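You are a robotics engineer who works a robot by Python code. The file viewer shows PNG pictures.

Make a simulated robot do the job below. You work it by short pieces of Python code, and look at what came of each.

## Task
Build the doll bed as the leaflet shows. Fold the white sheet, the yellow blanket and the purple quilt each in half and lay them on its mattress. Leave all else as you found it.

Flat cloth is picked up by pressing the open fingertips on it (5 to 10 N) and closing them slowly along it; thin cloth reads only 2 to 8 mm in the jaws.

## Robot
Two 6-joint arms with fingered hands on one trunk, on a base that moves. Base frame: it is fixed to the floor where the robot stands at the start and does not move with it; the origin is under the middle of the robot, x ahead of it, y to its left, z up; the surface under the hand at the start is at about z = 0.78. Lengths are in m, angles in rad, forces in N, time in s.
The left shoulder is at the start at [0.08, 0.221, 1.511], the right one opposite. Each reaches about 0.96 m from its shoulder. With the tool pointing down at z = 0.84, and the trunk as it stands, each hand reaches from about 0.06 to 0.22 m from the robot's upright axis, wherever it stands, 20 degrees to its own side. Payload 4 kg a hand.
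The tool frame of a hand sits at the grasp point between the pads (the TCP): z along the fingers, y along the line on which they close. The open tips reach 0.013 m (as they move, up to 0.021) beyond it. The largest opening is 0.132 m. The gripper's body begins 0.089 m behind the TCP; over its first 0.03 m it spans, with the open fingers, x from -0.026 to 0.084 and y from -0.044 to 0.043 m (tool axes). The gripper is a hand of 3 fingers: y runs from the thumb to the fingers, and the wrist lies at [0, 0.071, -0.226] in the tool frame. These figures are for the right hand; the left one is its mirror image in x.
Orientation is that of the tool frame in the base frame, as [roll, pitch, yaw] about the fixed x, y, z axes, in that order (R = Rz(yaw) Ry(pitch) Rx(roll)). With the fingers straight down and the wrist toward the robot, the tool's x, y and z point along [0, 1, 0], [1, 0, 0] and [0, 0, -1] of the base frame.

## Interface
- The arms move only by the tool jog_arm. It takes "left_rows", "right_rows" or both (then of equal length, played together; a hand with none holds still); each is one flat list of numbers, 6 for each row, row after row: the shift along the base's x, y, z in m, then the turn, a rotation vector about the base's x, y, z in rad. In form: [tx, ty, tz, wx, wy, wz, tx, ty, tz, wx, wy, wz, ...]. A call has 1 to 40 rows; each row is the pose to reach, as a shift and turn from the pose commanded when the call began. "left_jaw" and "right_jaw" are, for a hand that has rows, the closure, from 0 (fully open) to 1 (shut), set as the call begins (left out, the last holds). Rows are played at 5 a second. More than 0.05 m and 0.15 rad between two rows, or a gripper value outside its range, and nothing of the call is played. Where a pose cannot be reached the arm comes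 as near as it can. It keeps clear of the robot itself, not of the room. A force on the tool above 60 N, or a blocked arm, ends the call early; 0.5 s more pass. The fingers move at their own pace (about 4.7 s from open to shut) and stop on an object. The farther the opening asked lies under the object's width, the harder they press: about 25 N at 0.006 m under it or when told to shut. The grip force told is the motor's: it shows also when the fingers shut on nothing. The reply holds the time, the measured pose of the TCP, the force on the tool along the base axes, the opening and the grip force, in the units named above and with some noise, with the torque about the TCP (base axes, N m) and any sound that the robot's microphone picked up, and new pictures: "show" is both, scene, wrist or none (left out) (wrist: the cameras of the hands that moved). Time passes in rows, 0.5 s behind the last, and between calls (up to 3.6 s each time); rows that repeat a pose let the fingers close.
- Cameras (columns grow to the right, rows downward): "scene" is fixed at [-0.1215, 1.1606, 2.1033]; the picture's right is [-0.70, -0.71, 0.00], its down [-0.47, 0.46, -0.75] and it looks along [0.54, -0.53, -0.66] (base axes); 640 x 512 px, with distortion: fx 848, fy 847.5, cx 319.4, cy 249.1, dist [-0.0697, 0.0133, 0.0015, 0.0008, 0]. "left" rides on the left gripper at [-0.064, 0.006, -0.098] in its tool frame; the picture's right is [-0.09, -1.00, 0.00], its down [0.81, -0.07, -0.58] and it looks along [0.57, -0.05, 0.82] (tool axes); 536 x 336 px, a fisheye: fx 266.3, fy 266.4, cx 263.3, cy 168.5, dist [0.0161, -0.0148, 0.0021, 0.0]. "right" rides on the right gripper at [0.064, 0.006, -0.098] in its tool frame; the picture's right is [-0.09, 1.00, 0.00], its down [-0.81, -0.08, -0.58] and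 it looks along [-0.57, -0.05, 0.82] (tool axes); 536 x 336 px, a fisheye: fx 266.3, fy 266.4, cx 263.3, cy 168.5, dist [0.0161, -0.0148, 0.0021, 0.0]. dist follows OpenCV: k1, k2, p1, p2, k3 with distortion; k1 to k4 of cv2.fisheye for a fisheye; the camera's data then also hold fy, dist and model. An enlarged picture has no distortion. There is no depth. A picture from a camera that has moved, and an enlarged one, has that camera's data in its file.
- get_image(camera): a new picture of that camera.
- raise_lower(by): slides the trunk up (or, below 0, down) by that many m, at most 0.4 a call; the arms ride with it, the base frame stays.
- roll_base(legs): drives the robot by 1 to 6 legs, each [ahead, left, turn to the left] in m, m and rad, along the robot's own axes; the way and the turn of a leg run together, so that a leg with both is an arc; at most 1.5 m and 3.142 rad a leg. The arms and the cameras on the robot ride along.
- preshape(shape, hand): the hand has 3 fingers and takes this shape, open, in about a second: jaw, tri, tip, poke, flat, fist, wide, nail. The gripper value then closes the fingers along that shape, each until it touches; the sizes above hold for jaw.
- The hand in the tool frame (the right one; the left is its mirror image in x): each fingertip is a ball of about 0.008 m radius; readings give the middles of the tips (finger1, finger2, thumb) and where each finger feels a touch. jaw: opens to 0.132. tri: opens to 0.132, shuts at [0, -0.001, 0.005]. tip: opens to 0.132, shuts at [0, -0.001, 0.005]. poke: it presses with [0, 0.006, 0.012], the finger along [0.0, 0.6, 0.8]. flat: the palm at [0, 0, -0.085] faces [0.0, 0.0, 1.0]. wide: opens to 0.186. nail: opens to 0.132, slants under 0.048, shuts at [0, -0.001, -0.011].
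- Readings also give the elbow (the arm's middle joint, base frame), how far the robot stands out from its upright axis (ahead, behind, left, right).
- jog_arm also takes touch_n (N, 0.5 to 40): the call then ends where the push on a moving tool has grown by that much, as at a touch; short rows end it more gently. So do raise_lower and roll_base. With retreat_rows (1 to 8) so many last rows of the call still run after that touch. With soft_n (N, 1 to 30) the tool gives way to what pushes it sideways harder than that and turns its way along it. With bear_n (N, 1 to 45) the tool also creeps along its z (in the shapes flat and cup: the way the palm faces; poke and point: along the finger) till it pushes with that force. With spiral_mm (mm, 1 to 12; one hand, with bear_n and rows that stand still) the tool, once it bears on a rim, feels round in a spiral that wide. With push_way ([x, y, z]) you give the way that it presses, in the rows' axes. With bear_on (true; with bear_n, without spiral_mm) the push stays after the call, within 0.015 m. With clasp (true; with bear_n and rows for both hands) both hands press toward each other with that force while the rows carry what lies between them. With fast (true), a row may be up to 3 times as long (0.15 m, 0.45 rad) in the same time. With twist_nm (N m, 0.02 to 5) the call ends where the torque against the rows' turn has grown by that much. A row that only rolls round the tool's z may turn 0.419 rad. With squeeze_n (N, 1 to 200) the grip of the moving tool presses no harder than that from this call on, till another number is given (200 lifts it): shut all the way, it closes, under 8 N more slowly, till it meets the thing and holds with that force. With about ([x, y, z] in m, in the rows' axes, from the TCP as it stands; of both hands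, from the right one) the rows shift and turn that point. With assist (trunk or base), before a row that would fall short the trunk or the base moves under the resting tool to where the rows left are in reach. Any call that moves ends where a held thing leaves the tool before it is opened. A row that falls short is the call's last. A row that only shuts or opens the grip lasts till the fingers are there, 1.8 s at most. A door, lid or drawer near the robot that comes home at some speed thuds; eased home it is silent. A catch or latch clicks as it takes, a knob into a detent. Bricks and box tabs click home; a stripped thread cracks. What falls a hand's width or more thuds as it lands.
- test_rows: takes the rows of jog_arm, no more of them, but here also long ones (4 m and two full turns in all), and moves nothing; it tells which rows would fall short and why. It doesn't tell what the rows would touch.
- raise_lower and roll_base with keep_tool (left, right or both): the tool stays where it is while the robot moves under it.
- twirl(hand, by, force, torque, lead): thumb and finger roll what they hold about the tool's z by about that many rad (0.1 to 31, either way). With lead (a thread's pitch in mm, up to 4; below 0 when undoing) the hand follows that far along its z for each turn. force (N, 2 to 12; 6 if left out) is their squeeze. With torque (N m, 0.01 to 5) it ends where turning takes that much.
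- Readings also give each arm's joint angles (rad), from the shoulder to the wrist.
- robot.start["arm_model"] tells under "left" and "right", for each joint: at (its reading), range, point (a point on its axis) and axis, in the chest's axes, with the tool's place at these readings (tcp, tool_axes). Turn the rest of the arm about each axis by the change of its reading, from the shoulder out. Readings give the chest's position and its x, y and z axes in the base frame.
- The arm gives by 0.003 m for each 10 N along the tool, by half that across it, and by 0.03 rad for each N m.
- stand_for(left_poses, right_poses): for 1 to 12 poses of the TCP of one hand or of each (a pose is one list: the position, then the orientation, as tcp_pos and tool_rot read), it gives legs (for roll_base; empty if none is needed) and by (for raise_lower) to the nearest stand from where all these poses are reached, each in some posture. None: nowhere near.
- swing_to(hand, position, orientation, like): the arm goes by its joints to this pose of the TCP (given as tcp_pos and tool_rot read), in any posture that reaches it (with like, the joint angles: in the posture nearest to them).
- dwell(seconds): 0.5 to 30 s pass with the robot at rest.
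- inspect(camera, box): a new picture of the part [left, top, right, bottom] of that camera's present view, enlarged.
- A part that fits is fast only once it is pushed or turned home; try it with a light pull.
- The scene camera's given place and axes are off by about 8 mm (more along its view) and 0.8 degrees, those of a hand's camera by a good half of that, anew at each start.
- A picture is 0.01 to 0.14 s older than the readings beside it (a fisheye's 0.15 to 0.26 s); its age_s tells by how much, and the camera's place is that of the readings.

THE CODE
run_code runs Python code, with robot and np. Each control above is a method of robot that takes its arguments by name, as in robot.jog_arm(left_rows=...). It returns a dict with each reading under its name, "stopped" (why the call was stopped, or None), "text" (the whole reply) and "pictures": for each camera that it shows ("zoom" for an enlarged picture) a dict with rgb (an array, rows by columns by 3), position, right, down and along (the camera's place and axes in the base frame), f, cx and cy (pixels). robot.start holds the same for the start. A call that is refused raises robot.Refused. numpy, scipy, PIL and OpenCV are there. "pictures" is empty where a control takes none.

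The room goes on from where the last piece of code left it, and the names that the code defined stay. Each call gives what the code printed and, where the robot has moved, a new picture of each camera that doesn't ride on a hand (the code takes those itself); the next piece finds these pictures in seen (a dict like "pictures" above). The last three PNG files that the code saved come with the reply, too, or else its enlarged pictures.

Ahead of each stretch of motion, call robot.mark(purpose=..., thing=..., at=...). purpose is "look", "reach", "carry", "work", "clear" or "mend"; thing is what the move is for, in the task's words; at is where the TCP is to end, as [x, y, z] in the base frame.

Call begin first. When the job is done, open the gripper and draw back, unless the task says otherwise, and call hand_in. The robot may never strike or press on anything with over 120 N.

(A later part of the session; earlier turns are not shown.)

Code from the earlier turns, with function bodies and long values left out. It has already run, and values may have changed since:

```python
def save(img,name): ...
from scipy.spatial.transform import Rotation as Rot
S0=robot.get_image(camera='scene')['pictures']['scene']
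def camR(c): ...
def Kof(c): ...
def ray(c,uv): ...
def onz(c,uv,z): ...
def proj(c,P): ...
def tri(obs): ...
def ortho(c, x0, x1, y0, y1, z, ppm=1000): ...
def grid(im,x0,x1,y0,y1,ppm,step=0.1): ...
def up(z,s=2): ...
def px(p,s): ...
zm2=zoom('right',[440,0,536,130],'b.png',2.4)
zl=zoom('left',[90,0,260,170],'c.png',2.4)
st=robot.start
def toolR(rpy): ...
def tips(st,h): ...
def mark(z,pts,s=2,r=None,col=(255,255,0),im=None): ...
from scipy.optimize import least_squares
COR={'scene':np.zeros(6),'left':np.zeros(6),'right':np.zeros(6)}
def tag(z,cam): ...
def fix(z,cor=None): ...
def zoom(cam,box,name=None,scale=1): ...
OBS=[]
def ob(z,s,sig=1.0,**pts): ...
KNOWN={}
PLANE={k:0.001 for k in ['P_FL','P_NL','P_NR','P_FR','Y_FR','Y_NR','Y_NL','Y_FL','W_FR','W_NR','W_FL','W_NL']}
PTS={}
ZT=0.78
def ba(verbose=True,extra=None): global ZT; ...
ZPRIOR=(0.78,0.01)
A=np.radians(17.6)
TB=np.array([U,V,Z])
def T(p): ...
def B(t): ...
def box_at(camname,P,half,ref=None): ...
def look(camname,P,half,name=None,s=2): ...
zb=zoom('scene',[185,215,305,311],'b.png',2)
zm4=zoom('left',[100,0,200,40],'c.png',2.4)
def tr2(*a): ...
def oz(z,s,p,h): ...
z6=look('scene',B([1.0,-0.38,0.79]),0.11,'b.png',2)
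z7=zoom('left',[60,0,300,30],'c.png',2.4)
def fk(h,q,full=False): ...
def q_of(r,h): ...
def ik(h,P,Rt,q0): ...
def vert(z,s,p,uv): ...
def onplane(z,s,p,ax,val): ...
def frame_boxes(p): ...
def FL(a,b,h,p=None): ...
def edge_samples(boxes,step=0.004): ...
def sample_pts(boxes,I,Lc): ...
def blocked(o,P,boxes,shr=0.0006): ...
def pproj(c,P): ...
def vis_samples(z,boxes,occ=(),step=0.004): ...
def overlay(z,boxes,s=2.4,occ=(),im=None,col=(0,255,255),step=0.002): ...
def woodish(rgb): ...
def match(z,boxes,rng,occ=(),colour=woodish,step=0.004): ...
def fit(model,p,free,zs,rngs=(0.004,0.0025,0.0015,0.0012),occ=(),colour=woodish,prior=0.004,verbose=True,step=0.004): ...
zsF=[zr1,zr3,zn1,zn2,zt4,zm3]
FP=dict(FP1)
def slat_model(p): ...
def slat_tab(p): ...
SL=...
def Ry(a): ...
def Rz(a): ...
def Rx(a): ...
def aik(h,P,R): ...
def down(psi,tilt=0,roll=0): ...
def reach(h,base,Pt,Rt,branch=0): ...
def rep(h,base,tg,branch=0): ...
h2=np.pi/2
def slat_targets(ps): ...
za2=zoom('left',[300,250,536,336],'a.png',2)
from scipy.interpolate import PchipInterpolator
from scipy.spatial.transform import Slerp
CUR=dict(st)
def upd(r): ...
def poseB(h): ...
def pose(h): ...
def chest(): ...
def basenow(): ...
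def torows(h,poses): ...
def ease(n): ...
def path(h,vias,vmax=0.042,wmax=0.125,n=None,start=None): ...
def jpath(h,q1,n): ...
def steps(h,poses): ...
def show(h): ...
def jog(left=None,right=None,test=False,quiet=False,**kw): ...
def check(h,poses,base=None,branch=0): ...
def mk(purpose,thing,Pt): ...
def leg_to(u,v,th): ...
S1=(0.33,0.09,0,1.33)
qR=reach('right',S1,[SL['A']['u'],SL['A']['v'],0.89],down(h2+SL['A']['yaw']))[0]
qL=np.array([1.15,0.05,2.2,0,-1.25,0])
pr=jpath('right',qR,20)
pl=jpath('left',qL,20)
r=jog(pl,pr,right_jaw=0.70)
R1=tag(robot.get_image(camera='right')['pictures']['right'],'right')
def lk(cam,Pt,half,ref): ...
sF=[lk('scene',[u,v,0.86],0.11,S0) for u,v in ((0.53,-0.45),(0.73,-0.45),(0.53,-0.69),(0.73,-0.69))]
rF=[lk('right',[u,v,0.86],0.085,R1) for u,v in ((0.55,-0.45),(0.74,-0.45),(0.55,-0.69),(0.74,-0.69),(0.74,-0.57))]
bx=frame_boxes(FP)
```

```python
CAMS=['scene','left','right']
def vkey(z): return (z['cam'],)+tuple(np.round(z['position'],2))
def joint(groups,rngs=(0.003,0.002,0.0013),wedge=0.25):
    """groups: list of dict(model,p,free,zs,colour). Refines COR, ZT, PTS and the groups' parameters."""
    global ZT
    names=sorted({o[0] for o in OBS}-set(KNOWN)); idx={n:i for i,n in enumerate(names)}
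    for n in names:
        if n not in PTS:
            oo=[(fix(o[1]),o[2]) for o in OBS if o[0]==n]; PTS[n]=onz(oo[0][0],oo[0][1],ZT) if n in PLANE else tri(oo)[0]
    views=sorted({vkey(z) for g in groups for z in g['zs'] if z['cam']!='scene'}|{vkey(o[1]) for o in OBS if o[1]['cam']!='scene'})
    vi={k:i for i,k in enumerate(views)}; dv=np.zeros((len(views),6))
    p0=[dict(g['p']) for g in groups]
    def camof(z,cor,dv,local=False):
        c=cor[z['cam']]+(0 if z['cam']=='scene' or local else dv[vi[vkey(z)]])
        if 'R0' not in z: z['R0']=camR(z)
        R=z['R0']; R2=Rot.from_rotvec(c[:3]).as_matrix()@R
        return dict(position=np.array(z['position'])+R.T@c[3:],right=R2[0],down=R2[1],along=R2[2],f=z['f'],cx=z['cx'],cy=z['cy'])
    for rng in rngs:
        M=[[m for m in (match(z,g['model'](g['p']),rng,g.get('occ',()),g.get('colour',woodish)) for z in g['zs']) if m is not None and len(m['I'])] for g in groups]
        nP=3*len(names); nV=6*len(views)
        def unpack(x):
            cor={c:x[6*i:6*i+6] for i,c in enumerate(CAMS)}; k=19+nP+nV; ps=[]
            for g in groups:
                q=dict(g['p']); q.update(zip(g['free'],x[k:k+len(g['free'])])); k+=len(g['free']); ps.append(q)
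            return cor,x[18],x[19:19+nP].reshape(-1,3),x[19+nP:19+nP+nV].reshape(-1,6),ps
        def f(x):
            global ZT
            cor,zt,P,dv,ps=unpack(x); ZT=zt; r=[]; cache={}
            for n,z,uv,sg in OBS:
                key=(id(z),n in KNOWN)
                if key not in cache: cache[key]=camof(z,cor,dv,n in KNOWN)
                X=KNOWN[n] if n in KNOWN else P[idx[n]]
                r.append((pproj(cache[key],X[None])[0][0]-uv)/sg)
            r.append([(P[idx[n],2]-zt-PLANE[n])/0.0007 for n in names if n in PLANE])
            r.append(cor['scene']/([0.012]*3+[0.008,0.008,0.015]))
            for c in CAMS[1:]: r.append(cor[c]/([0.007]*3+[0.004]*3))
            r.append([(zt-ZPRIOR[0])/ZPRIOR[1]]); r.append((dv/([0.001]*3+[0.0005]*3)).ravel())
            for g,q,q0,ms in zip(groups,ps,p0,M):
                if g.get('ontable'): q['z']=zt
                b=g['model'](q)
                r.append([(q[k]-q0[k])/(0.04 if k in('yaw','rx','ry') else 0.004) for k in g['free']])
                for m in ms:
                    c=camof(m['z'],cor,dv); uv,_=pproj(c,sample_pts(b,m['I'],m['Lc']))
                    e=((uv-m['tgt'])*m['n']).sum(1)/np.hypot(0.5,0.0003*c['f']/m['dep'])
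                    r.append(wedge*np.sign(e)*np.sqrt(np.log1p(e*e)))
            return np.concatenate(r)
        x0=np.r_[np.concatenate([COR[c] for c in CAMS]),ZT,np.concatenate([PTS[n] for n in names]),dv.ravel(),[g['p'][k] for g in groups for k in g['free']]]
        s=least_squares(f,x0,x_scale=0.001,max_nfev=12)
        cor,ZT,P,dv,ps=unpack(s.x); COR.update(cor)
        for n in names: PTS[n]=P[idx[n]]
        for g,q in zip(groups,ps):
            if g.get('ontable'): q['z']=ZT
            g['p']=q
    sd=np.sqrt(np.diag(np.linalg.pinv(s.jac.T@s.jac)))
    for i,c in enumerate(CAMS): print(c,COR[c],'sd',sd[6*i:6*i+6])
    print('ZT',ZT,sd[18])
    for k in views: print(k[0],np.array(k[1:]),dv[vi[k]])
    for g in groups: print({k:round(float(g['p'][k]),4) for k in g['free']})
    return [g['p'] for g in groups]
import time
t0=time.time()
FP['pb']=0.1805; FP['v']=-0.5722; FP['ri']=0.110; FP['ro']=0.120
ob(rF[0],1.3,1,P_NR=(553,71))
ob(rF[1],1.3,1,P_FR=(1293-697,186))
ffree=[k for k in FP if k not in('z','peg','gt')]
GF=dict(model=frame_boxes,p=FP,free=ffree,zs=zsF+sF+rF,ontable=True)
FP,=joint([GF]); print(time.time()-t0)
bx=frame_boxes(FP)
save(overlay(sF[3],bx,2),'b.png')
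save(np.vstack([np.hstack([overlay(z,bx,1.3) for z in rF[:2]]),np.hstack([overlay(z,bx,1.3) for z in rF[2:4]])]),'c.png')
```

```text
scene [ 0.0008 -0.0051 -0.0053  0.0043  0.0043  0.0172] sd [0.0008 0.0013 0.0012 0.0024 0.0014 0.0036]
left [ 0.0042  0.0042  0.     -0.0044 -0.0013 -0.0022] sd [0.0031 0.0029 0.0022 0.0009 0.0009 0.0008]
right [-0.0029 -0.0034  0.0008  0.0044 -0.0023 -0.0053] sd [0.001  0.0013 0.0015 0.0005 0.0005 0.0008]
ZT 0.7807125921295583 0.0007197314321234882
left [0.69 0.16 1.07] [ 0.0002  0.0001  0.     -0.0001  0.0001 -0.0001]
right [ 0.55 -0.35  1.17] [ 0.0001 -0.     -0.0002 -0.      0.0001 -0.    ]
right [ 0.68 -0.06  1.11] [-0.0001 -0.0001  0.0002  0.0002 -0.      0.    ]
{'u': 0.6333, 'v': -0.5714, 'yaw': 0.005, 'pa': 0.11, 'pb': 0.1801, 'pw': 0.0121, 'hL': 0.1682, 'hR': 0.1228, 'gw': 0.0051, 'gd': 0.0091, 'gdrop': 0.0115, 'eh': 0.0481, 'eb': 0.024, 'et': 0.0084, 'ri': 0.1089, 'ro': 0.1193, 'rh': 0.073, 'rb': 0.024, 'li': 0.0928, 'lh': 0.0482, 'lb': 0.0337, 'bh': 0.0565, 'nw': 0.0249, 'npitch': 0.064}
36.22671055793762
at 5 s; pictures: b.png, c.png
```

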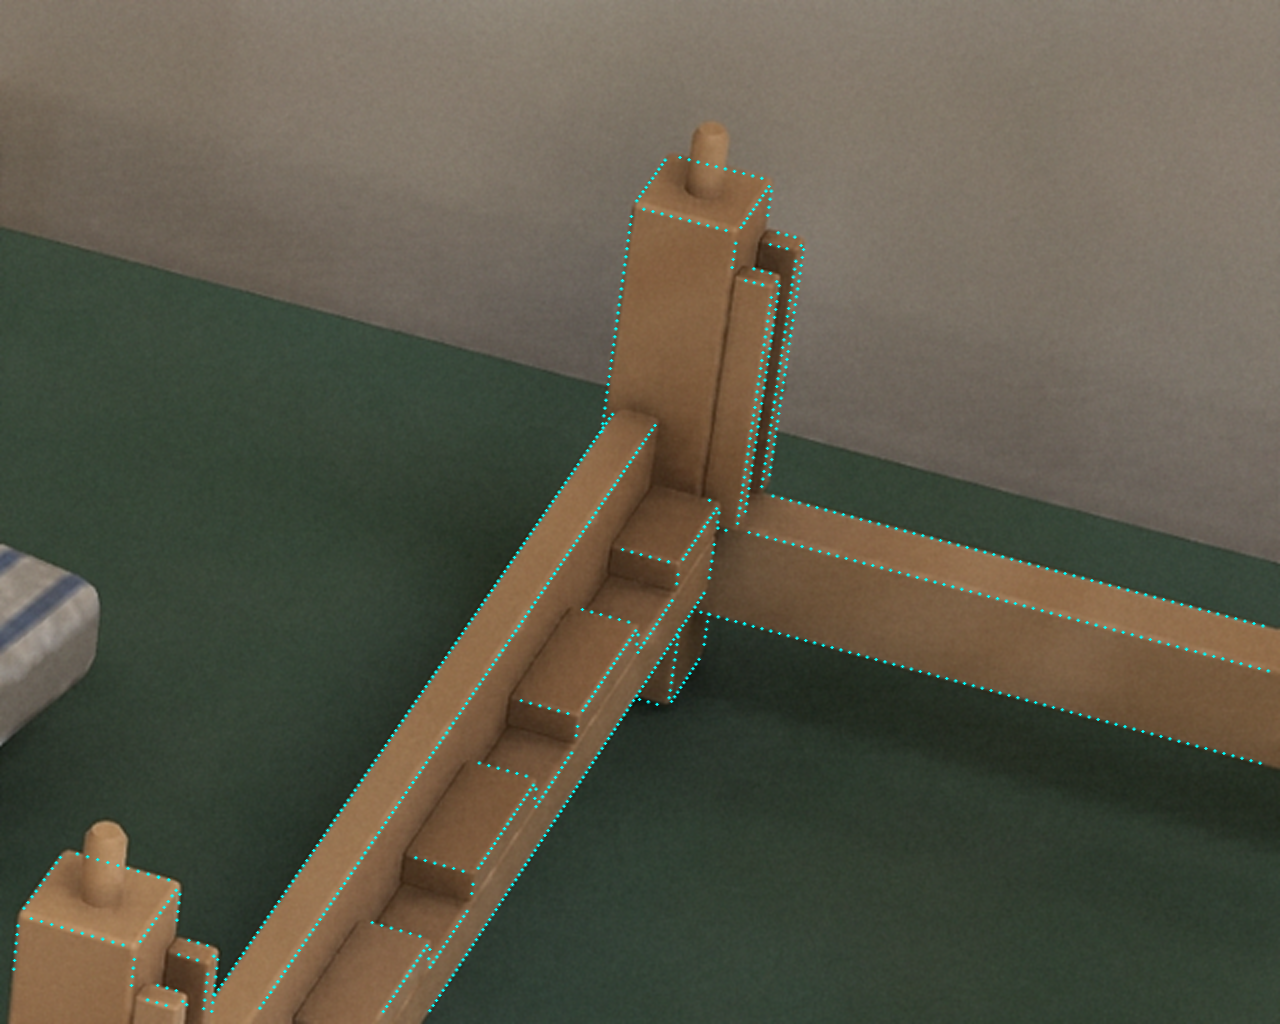

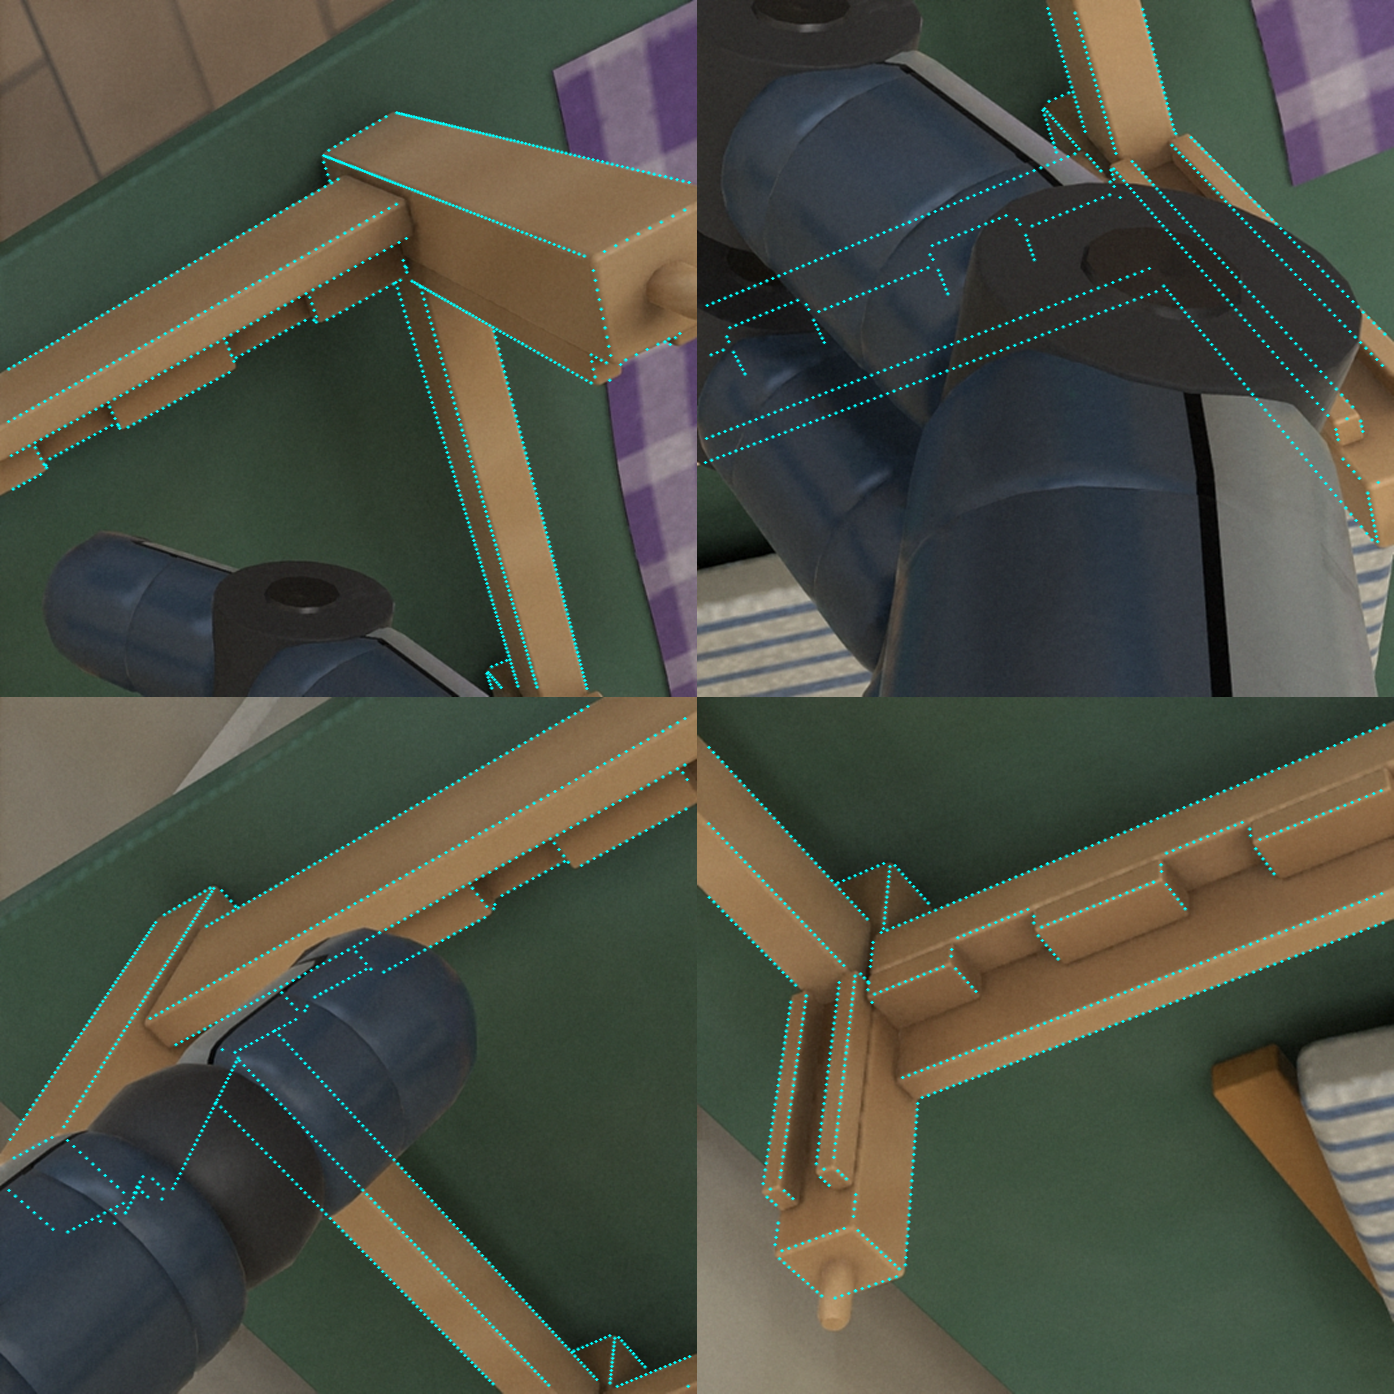

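```python
def drive(u,v,th,**kw):
    r=upd(robot.roll_base(legs=[leg_to(u,v,th)],**kw)); print('stopped',r['stopped'],'base',np.round(basenow(),4),'odo',r['robot x, y, heading']); return r
def trunk(z,**kw):
    r=upd(robot.raise_lower(by=float(z-basenow()[3]),**kw)); print('stopped',r['stopped'],'base',np.round(basenow(),4)); return r
mk('reach','slat',[SL['A']['u'],SL['A']['v'],0.89])
r=drive(*S1[:3]); show('right'); show('left'); print(r['text'])
```

```text
stopped None base [0.3239 0.095  0.0016 1.5107] odo [0.2833, 0.1896, 0.308]
right t=8.7 P [ 0.9349 -0.2727  1.0713] psi 1.4482 roll/tilt [0.0016 0.    ] F [-0.1  0.1  0.1] M [-0.01 -0.03  0.02] gap 0.0395 grip 0.1
left t=8.7 P [0.6403 0.8444 1.2836] psi -1.9996 roll/tilt [-0.0084 -2.35  ] F [-1.2  0.3 -5.9] M [ 0.85 -0.42 -0.14] gap 0.1319 grip 0.0
time_s: 8.7
left_tcp_pos: [0.355, 0.9985, 1.2836]
left_tool_rot: [1.447, 0.001, 3.028]
left_wrist_force: [-1.2, -0.1, -5.9]
left_ft_torque: [0.94, -0.14, -0.14]
left_finger_gap: 0.1319
left_finger_force: 0.0
left_shape: jaw
left_fingertips: [[-0.0125, 0.0738, 0.0045], [0.0117, 0.0738, 0.0056], [-0.0002, -0.0748, 0.0037]]
left_joint angles: [1.162, 0.049, 0.0, 2.211, 0.012, -1.264, -0.009]
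left_elbow: [0.298, 0.48, 1.138]
right_tcp_pos: [0.9736, 0.0227, 1.0713]
right_tool_rot: [-3.14, 0.0, -2.957]
right_wrist_force: [-0.1, 0.1, 0.1]
right_ft_torque: [0.0, -0.03, 0.02]
right_finger_gap: 0.0395
right_finger_force: 0.1
right_shape: jaw
right_fingertips: [[0.0119, 0.028, 0.0053], [-0.0115, 0.0286, 0.0054], [-0.0004, -0.0292, 0.0045]]
right_joint angles: [0.143, 0.49, 0.0, 1.487, -0.737, -1.864, -1.854]
right_elbow: [0.634, 0.038, 1.198]
trunk travel left (down, up): [-0.763, 0.077]
robot x, y, heading: [0.2833, 0.1896, 0.308]
stands out: [0.67, 0.29, 0.78, 0.44]
chest position: [0.2857, 0.1903, 1.5107]
chest axes: [[0.9527, 0.3039, -0.0016], [-0.3039, 0.9527, -0.0002], [0.0014, 0.0007, 1.0]]
at 9 s; pictures: scene
```

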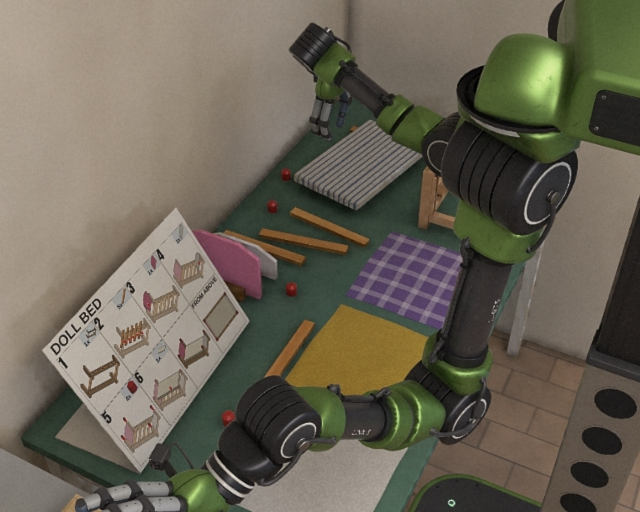

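```python
def pic(cam): return tag(robot.get_image(camera=cam)['pictures'][cam],cam)
R2=pic('right'); save(up(R2,2.2),'a.png')
for k in SL: SL[k].update(L=0.217,W=0.0243,H=0.0103)
rS=[lk('right',[0.88,-0.24,0.79],0.09,R2),lk('right',[1.03,-0.24,0.79],0.09,R2),zoom('right',[60,0,476,200]),zoom('right',[330,60,536,336])]
allsl=sum([slat_tab(SL[k]) for k in 'ABCD'],[])
save(np.vstack([np.hstack([overlay(z,allsl+bx,1.3) for z in rS[:2]]),np.hstack([overlay(z,allsl+bx,1.3) for z in rS[2:4]])]),'c.png')
```

```text
at 9 s; pictures: a.png, c.png
```

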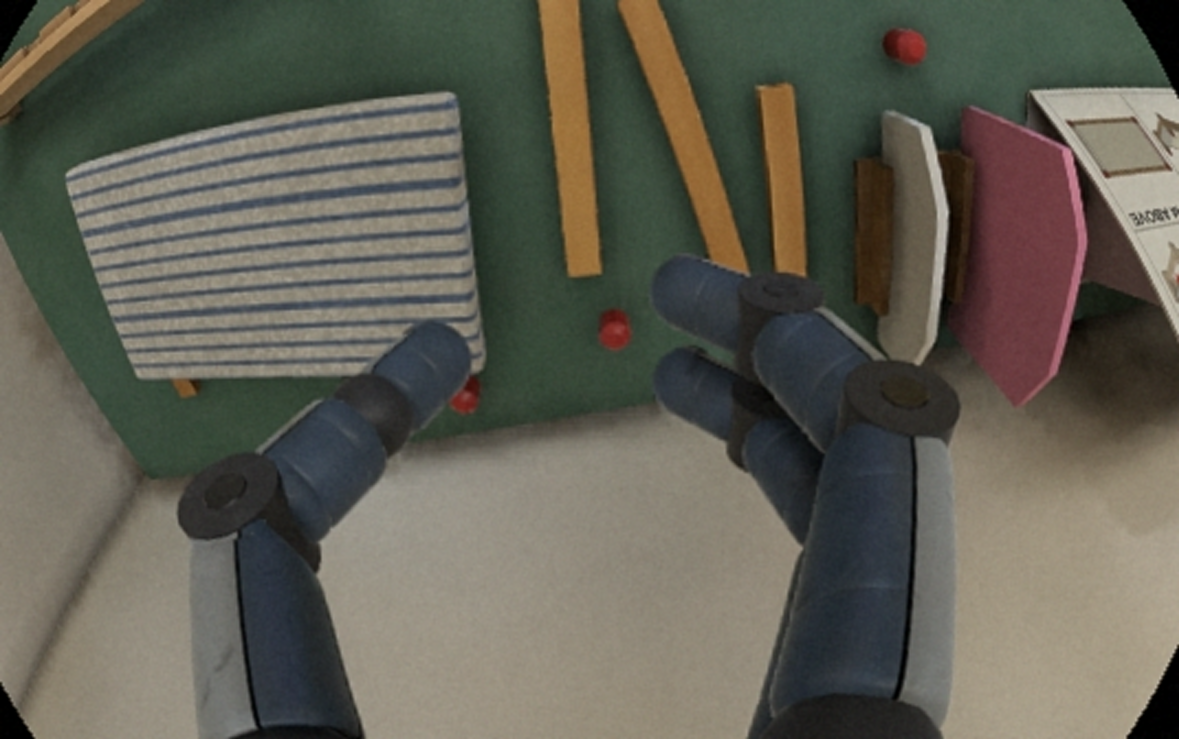

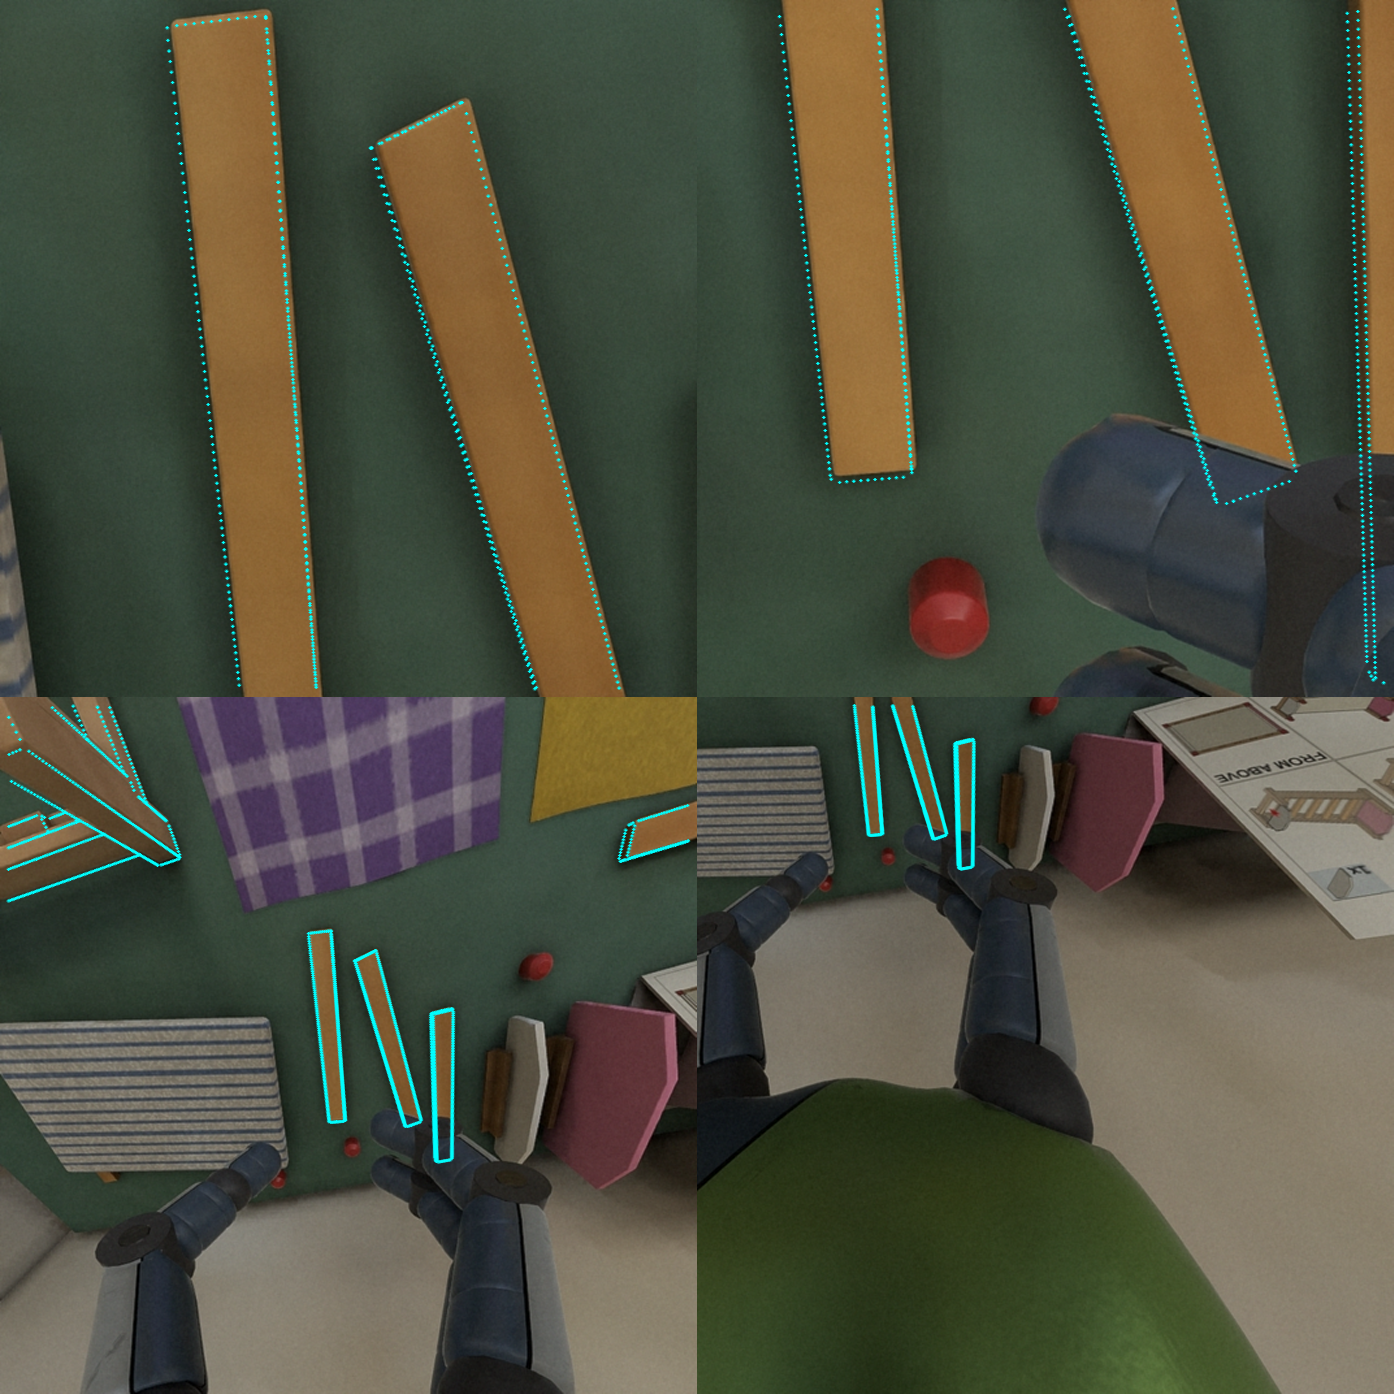

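```python
r=trunk(1.33); show('right')
R3=pic('right')
rS2=[zoom('right',[120,0,416,150]),zoom('right',[200,60,340,200]),zoom('right',[20,0,516,200])]
GA=[dict(model=slat_tab,p=SL[k],free=['u','v','yaw','L','W','H'],zs=zs) for k,zs in dict(A=[zm2,z7,z6]+rS[:2]+rS2[:2],B=[zm2,z7,zb]+rS[:2]+rS2[:1],C=[zl,zm4,z7,zb,rS[2],rS2[2]]).items()]
GF['zs']=zsF+sF+rF+[rS[2]]; GF['free']=['u','v','yaw','pa','pb','hL','hR','ri','rh','npitch']
res=joint([GF]+GA,rngs=(0.0025,0.0013))
FP=res[0]; SL['A'],SL['B'],SL['C']=res[1:]
allsl=sum([slat_tab(SL[k]) for k in 'ABCD'],[])
save(overlay(rS2[0],allsl,2),'a.png'); save(overlay(rS2[2],allsl,2),'b.png')
```

```text
stopped None base [0.3245 0.0954 0.0016 1.3303]
right t=11.3 P [ 0.9355 -0.2727  0.8918] psi 1.4482 roll/tilt [0.0016 0.    ] F [0.5 0.8 0.8] M [-0.12  0.08  0.01] gap 0.0395 grip 0.0
scene [ 0.0007 -0.0039 -0.0047  0.0068  0.0048  0.0168] sd [0.0007 0.0011 0.0008 0.002  0.0013 0.0011]
left [ 0.005   0.0015  0.0003 -0.0048 -0.0016 -0.0023] sd [0.0022 0.0021 0.0018 0.0007 0.0007 0.0007]
right [-0.0028 -0.0049  0.0022  0.0039 -0.0018 -0.0057] sd [0.0008 0.0011 0.0012 0.0004 0.0004 0.0006]
ZT 0.7807912170164285 0.000563596231386231
left [0.69 0.16 1.07] [ 0.0002  0.0001  0.     -0.0001  0.0001 -0.0001]
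right [ 0.55 -0.35  1.17] [-0.0003  0.     -0.0003  0.0001 -0.0001  0.0002]
right [ 0.68 -0.06  1.11] [-0.0006  0.0001  0.0002  0.0002 -0.0003  0.0001]
right [0.91 0.02 0.99] [ 0.0001  0.0002 -0.0003 -0.0002  0.0002 -0.0005]
right [0.91 0.02 1.17] [ 0.0008 -0.0005  0.0003  0.0001  0.0005  0.0003]
{'u': 0.6334, 'v': -0.5712, 'yaw': 0.0067, 'pa': 0.11, 'pb': 0.1801, 'hL': 0.1683, 'hR': 0.1228, 'ri': 0.1089, 'rh': 0.0731, 'npitch': 0.064}
{'u': 0.9426, 'v': -0.2753, 'yaw': -0.1214, 'L': 0.2165, 'W': 0.0248, 'H': 0.0107}
{'u': 0.9714, 'v': -0.1997, 'yaw': 0.1793, 'L': 0.217, 'W': 0.0249, 'H': 0.0105}
{'u': 1.0452, 'v': -0.1369, 'yaw': 0.01, 'L': 0.2175, 'W': 0.0247, 'H': 0.0105}
at 11 s; pictures: scene, a.png, b.png
```

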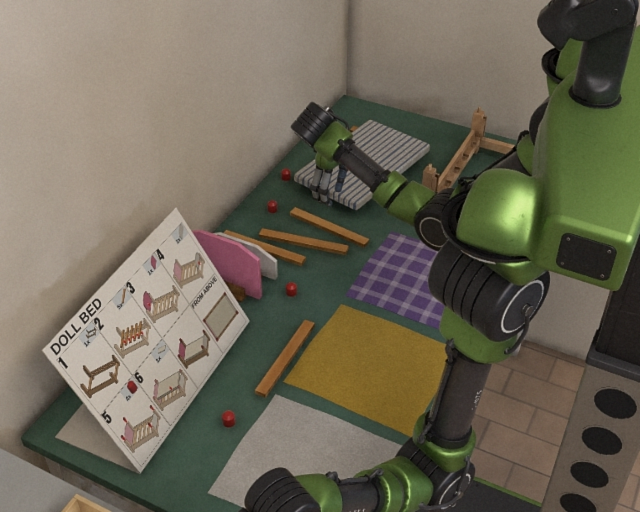

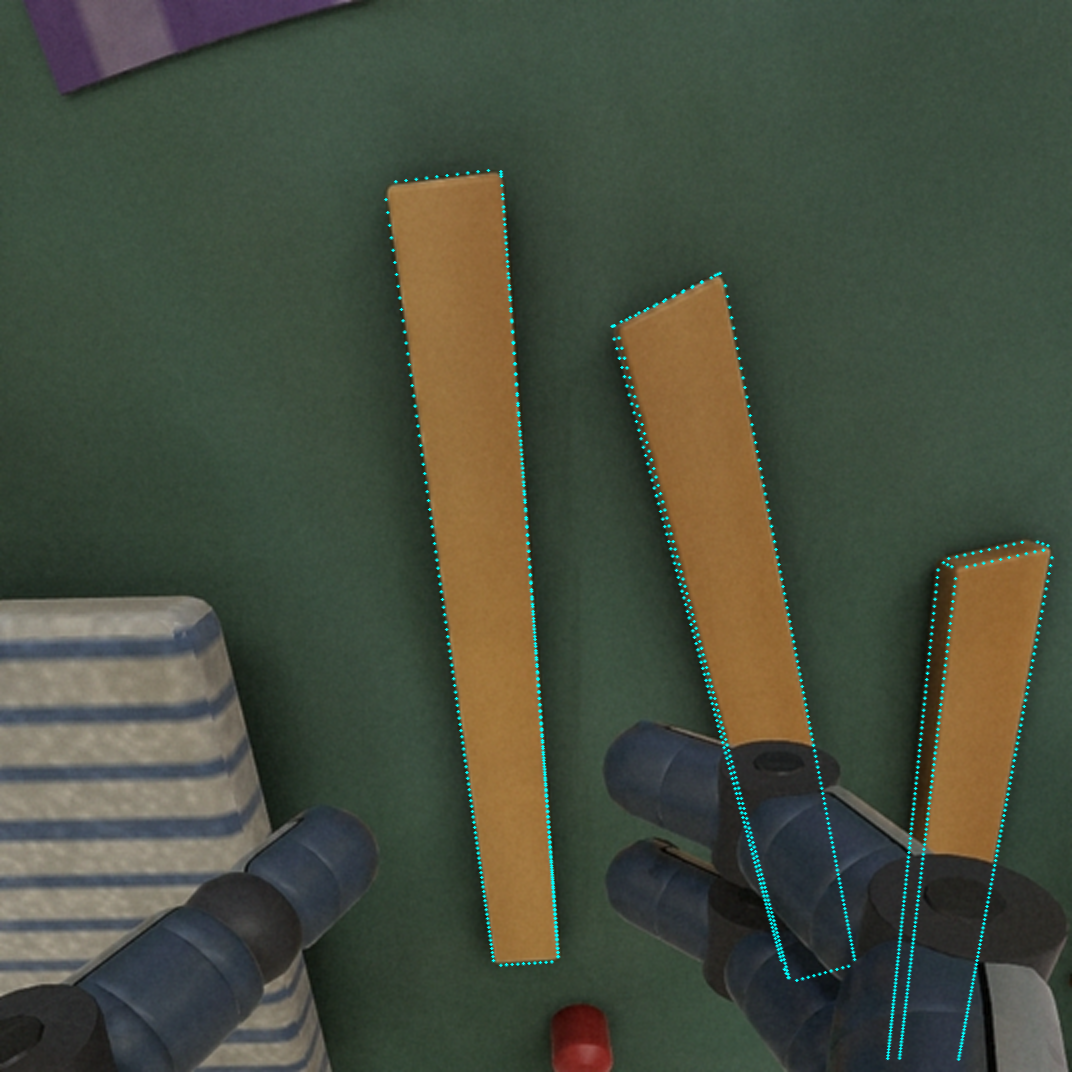

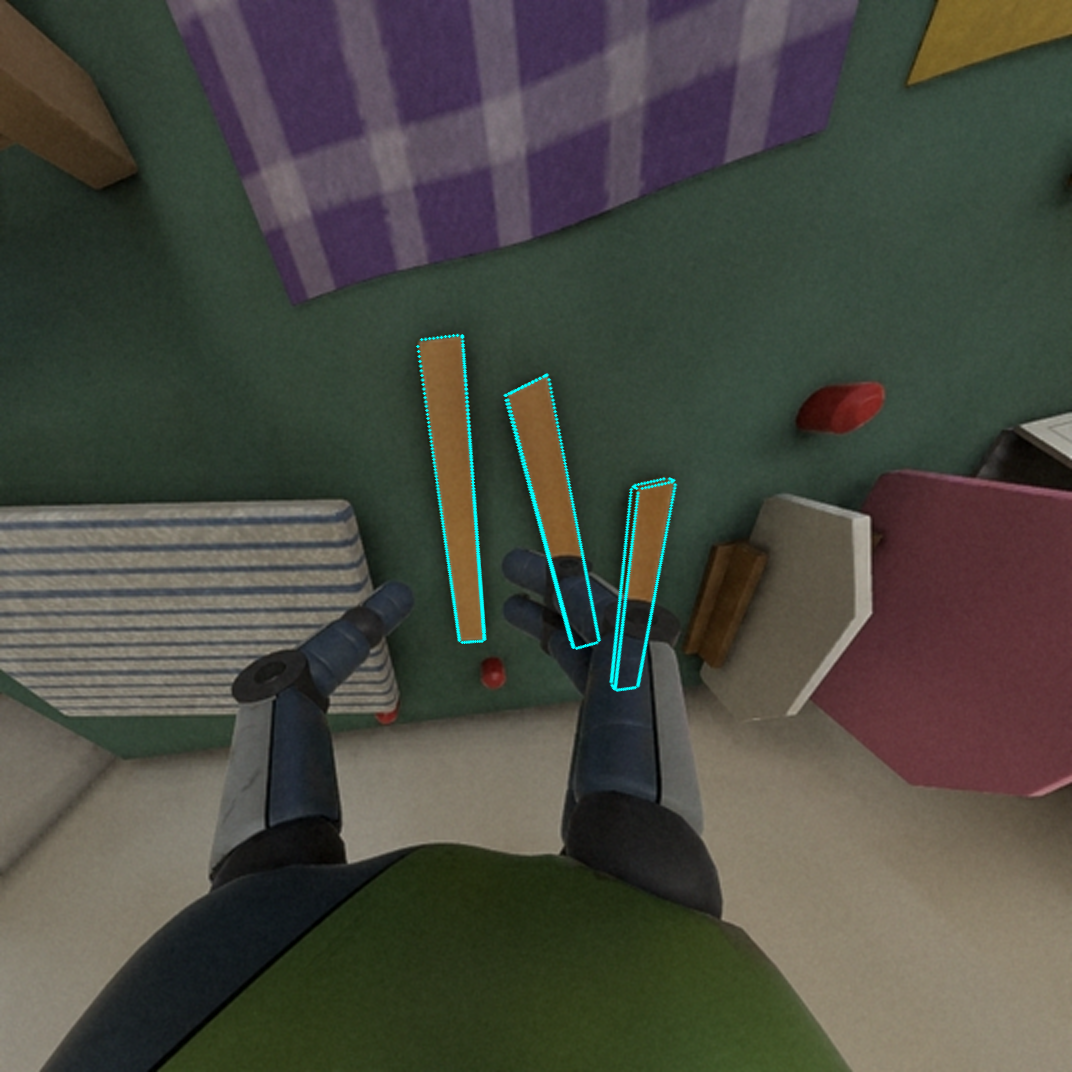

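```python
def toolpt(z,s,p,ax,val,h='right',PR=None):
    c=fix(z); P,R=PR or poseB(h); d=ray(c,px(p,s))[0]@R; o=(c['position']-P)@R; return o+d*(val-o[ax])/d[ax]
for n,p,x in (('thumb knuckle c',(268,677),0.011),('thumb knuckle out',(232,690),0.011),('thumb dist',(368,626),0.008),('f knuckle c',(640,615),0.022),('f knuckle out',(680,620),0.022),('f dist',(568,565),0.021),('thumb base out',(210,870),0.0)):
    print(n,toolpt(rS2[2],2,p,0,x))
print('mattress left edge',oz(rS2[0],2,(212,600),0.825),oz(rS2[0],2,(329,1070),0.82))
```

```text
thumb knuckle c [ 0.011  -0.0519 -0.0476]
thumb knuckle out [ 0.011  -0.0599 -0.0515]
thumb dist [ 0.008  -0.0307 -0.0232]
f knuckle c [ 0.022   0.0503 -0.0446]
f knuckle out [ 0.022   0.0584 -0.0476]
f dist [ 0.021   0.0415 -0.0133]
thumb base out [ 0.     -0.0459 -0.0865]
mattress left edge [ 0.8977 -0.3296  0.825 ] [ 1.0596 -0.363   0.82  ]
at 11 s; pictures: none, as the robot has not moved
```

```python
s=SL['A']; Rg=down(h2+s['yaw'])
mk('reach','slat',[s['u'],s['v'],0.794])
jog(right=path('right',[([s['u'],s['v'],0.83],Rg),([s['u'],s['v'],0.801],Rg)]),right_jaw=0.73)
r=jog(right=path('right',[([s['u'],s['v'],0.791],Rg)],n=5),touch_n=3)
print(r['right_fingertips'])
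```

```text
right joints allow a turn about the tool's z of: [0.698, -1.222]
right t=12.8 P [ 0.9424 -0.2751  0.7999] psi 1.4482 roll/tilt [0.0016 0.002 ] F [0.  0.4 1.1] M [-0.03 -0.    0.01] gap 0.035 grip 0.2
STOPPED: stopped in row 5 (right hand): the force on the tool changed by as much as was asked; the commanded pose now lies on the row's line, as far along as the tool got
right joints allow a turn about the tool's z of: [0.698, -1.222]
right t=14.5 P [ 0.9427 -0.2753  0.7942] psi 1.4482 roll/tilt [0.0016 0.    ] F [0.2 0.3 0.5] M [-0.04  0.02  0.  ] gap 0.0353 grip 0.2
[[0.0122, 0.026, 0.0051], [-0.0115, 0.0256, 0.0057], [0.0003, -0.0269, 0.0042]]
at 14 s; pictures: scene
```

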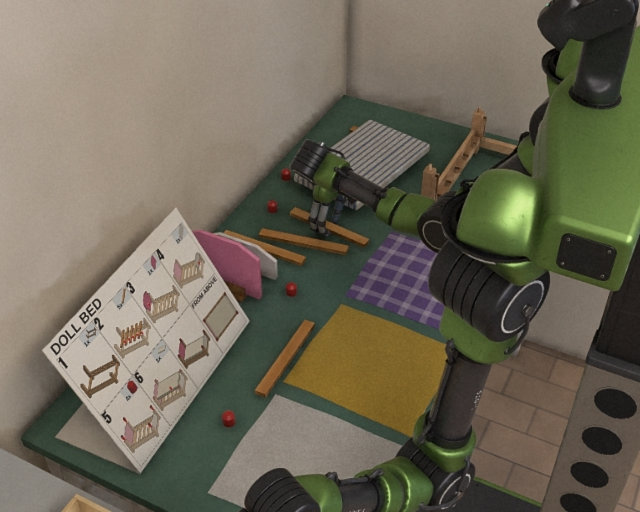

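```python
def hold(h,n=1): return [pose(h)]*n
r=jog(right=hold('right',1),right_jaw=1.0,squeeze_n=15); print(r['text'])
w1=zoom('right',[20,0,516,200],'a.png',2)
```

```text
left_mean force: [-1.75, -0.11, -5.99] | right_mean force: [-0.1, 0.53, 1.61] | right_touch: [[0.0118, 0.0127, 0.0049], [-0.0114, 0.0118, 0.0053], [-0.0003, -0.011, 0.0031]] | right joints allow a turn about the tool's z of: [0.698, -1.222]
right t=16.0 P [ 0.9425 -0.2753  0.7939] psi 1.4482 roll/tilt [0.0016 0.    ] F [0.2 0.2 1. ] M [ 0.03 -0.01  0.01] gap 0.0213 grip 14.8
time_s: 16.0
left_tcp_pos: [0.3556, 0.999, 1.1027]
left_tool_rot: [1.447, 0.0, 3.028]
left_wrist_force: [-1.9, -0.1, -5.8]
left_mean force: [-1.75, -0.11, -5.99]
left_ft_torque: [0.91, -0.15, -0.26]
left_finger_gap: 0.1319
left_finger_force: 0.0
left_shape: jaw
left_fingertips: [[-0.0125, 0.0738, 0.0045], [0.0117, 0.0738, 0.0056], [-0.0002, -0.0748, 0.0037]]
left_joint angles: [1.161, 0.049, 0.0, 2.211, 0.012, -1.264, -0.009]
left_elbow: [0.298, 0.48, 0.958]
right_tcp_pos: [0.9816, 0.0226, 0.7939]
right_tool_rot: [-3.14, 0.0, -2.957]
right_wrist_force: [0.1, 0.2, 1.0]
right_mean force: [-0.1, 0.53, 1.61]
right_ft_torque: [0.03, 0.0, 0.01]
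right_finger_gap: 0.0213
right_finger_force: 14.8
right_shape: jaw
right_fingertips: [[0.0118, 0.0181, 0.0049], [-0.0119, 0.0178, 0.0051], [0.0003, -0.018, 0.0037]]
right_touch: [[0.0118, 0.0127, 0.0049], [-0.0114, 0.0118, 0.0053], [-0.0003, -0.011, 0.0031]]
right_joint angles: [0.147, 0.468, 0.0, 1.236, -0.702, -1.656, -1.674]
right_elbow: [0.627, 0.036, 1.013]
right joints allow a turn about the tool's z of: [0.698, -1.222]
trunk travel left (down, up): [-0.583, 0.257]
robot x, y, heading: [0.2833, 0.1896, 0.308]
stands out: [0.67, 0.29, 0.78, 0.43]
chest position: [0.2859, 0.1907, 1.3302]
chest axes: [[0.9527, 0.3039, -0.0021], [-0.3039, 0.9527, -0.0005], [0.0018, 0.0011, 1.0]]
at 16 s; pictures: scene, a.png
```

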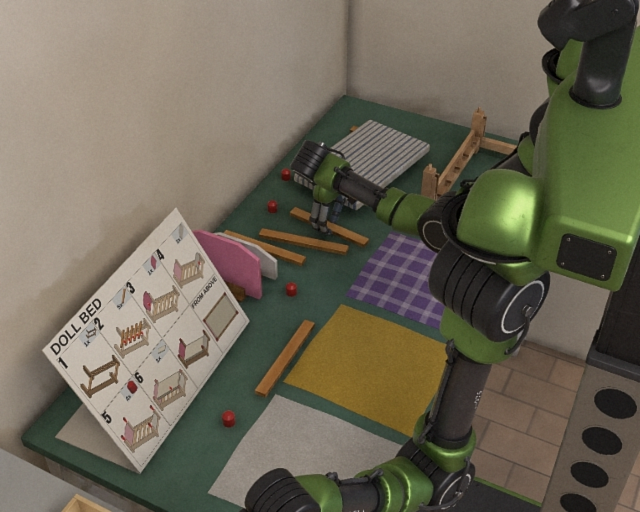

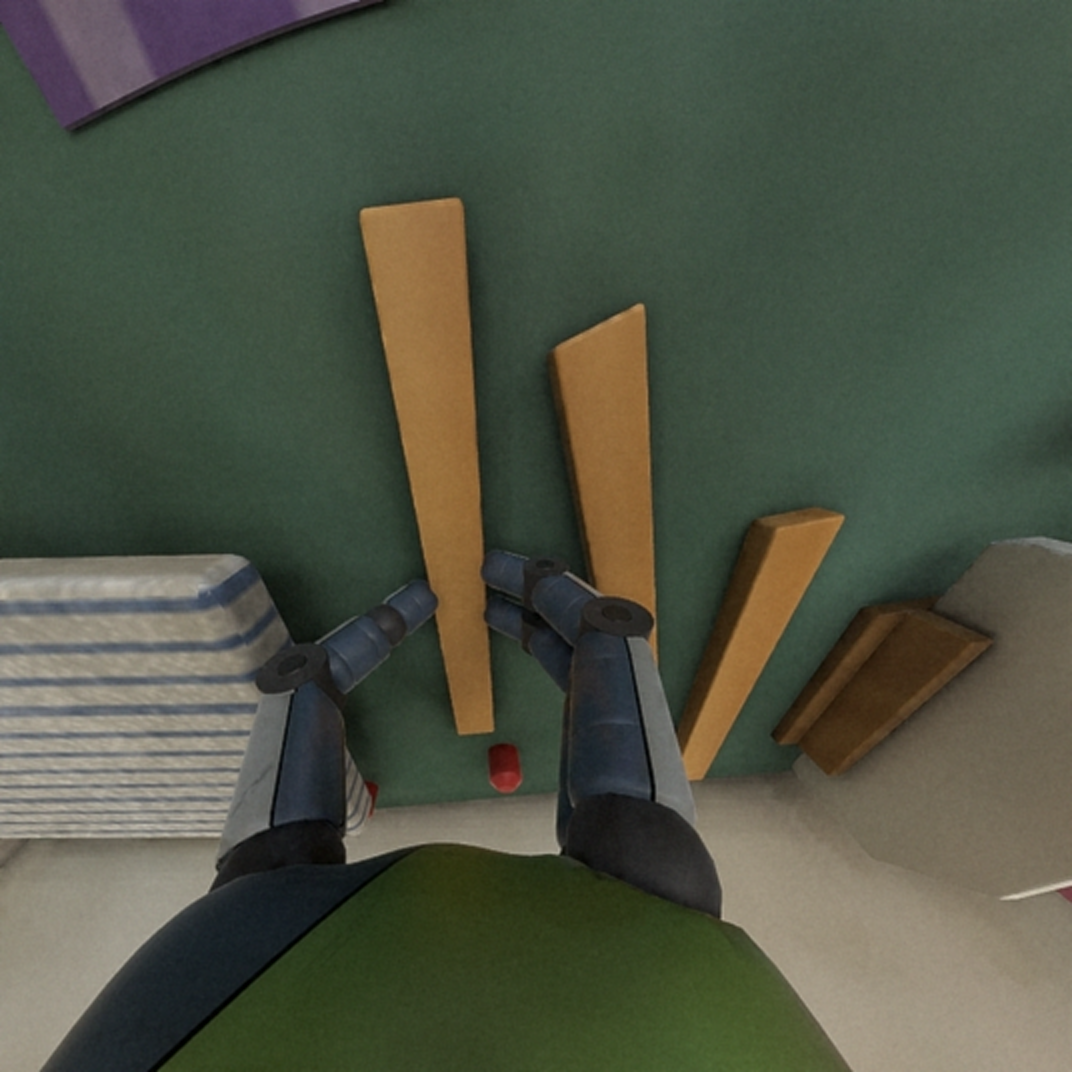

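```python
def tb(c,h,yaw=0,R=None): return (np.array(c,float),np.array(h,float),Rz(yaw) if R is None else R)
OBST={'wall':tb([1.287,0,1],[0.1,2,1]),'sidewall':tb([0.5,-0.975,1],[2,0.1,1]),'table':tb([0.835,-0.155,0.73],[0.352,0.70,0.05]),
 'bench':tb([0.87,1.1,0.45],[0.32,0.5,0.45]),
 'mattress':tb([0.962,-0.516,0.817],[0.102,0.167,0.01],-0.19),'grey':tb([1.0585,-0.056,0.826],[0.0975,0.005,0.04]),'pink':tb([1.0585,0.014,0.856],[0.0975,0.005,0.07]),
 'leaflet':tb([1.015,0.29,0.914],[0.003,0.212,0.152],R=Rz(0.04)@Ry(0.51))}
def frame_obst():
    for n,sa,sb in (('NL',-1,1),('FL',1,1),('NR',-1,-1),('FR',1,-1)):
        H=(FP['hL'] if sb>0 else FP['hR'])+0.028; OBST['post'+n]=tb(T(FL(sa*0.11,sb*0.18,H/2)),[0.013,0.013,H/2],FP['yaw'])
    for n,sa in (('N',-1),('F',1)): OBST['rail'+n]=tb(T(FL(sa*0.114,0,0.0365)),[0.005,0.18,0.0365],FP['yaw'])
frame_obst()
def body(h,P,R,base=None,gap=0.035,branch=0):
    base=base or basenow(); r=reach(h,base,P,R,branch)
    if r is None: return None
    q,m,E,W=r; sg=1 if h=='left' else -1
    S=np.array([base[0],base[1],base[3]])+Rz(base[2])@[0.08,0.221*sg,0]
    out=[]
    def seg(n,a,b,rad,k=8):
        for t in np.linspace(0,1,k): out.append((n,a+(b-a)*t,rad))
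    tl=lambda *x: np.array(P)+R@np.array([-sg*x[0],x[1],x[2]])
    seg('upper',S,E,0.055); out.append(('elbow',E,0.068)); seg('fore',E,W,0.047,10); out.append(('wrist',W,0.056))
    seg('palm',W,tl(0,0.0,-0.125),0.043,4); out.append(('cam',tl(0.066,0.006,-0.105),0.024))
    ky=0.046+gap*0.17
    for x,s in ((0,-1),(0.012,1),(-0.012,1)):
        seg('finger',tl(x,s*0.036,-0.09),tl(x,s*ky,-0.047),0.011,3); seg('finger',tl(x,s*ky,-0.047),tl(x,s*(gap/2+0.008),0.005),0.009,5)
    return out
def bdist(pts,b):
    c,h,R=b; d=np.abs((pts-c)@R)-h
    return np.linalg.norm(np.maximum(d,0),axis=1)+np.minimum(d.max(1),0)
def clear(h,poses,base=None,gap=0.035,held=None,skip=(),top=4,branch=0):
    best={}
    for i,(P,R) in enumerate(poses):
        bd=body(h,P,R,base,gap,branch)
        if bd is None: print('out of reach',i); continue
        if held is not None: bd=bd+[('held',np.array(P)+R@np.array(x[:3]),x[3]) for x in held]
        pts=np.array([b[1] for b in bd]); rad=np.array([b[2] for b in bd])
        for n,b in OBST.items():
            if n in skip: continue
            d=bdist(pts,b)-rad
            for k in np.argsort(d):
                key=(n,bd[k][0])
                if n=='table' and bd[k][0] in('finger','held'): continue
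                if key not in best or d[k]<best[key][0]: best[key]=(d[k],i)
                if d[k]>0.1: break
    print('  clear:',[(k[0],k[1],round(float(v[0]),3),v[1]) for k,v in sorted(best.items(),key=lambda a:a[1][0])[:top]])
HSLAT=[(x,0,0.008,0.013) for x in np.linspace(-0.097,0.097,11)]
def notch(i): return T(FL(0,(2-i)*FP['npitch'],0))
Rn=down(h2+FP['yaw']); n3=notch(3)
ZH=ZT+FP['rh']+0.0135+0.006
P0,_=pose('right')
pp=path('right',[(P0+[0,0,0.045],None),([0.905,-0.37,0.90],down(h2-0.06)),([0.82,-0.54,0.905],Rn),([0.66,n3[1],0.90],Rn),([n3[0],n3[1],ZH],Rn)])
check('right',pp); clear('right',pp,held=HSLAT,top=8); print(ZH,steps('right',pp))
```

```text
right rows 17 min margin 0.24 min elbow z 0.99
  clear: [('railF', 'held', 0.004, 16), ('railN', 'held', 0.004, 16), ('postNL', 'fore', 0.005, 16), ('mattress', 'finger', 0.014, 0), ('postFL', 'held', 0.024, 6), ('postNL', 'elbow', 0.028, 13), ('railF', 'finger', 0.036, 12), ('mattress', 'held', 0.04, 3)]
0.8733729595998458 (np.float64(0.03931075821368345), 0.020436713677155147)
at 16 s; pictures: none, as the robot has not moved
```

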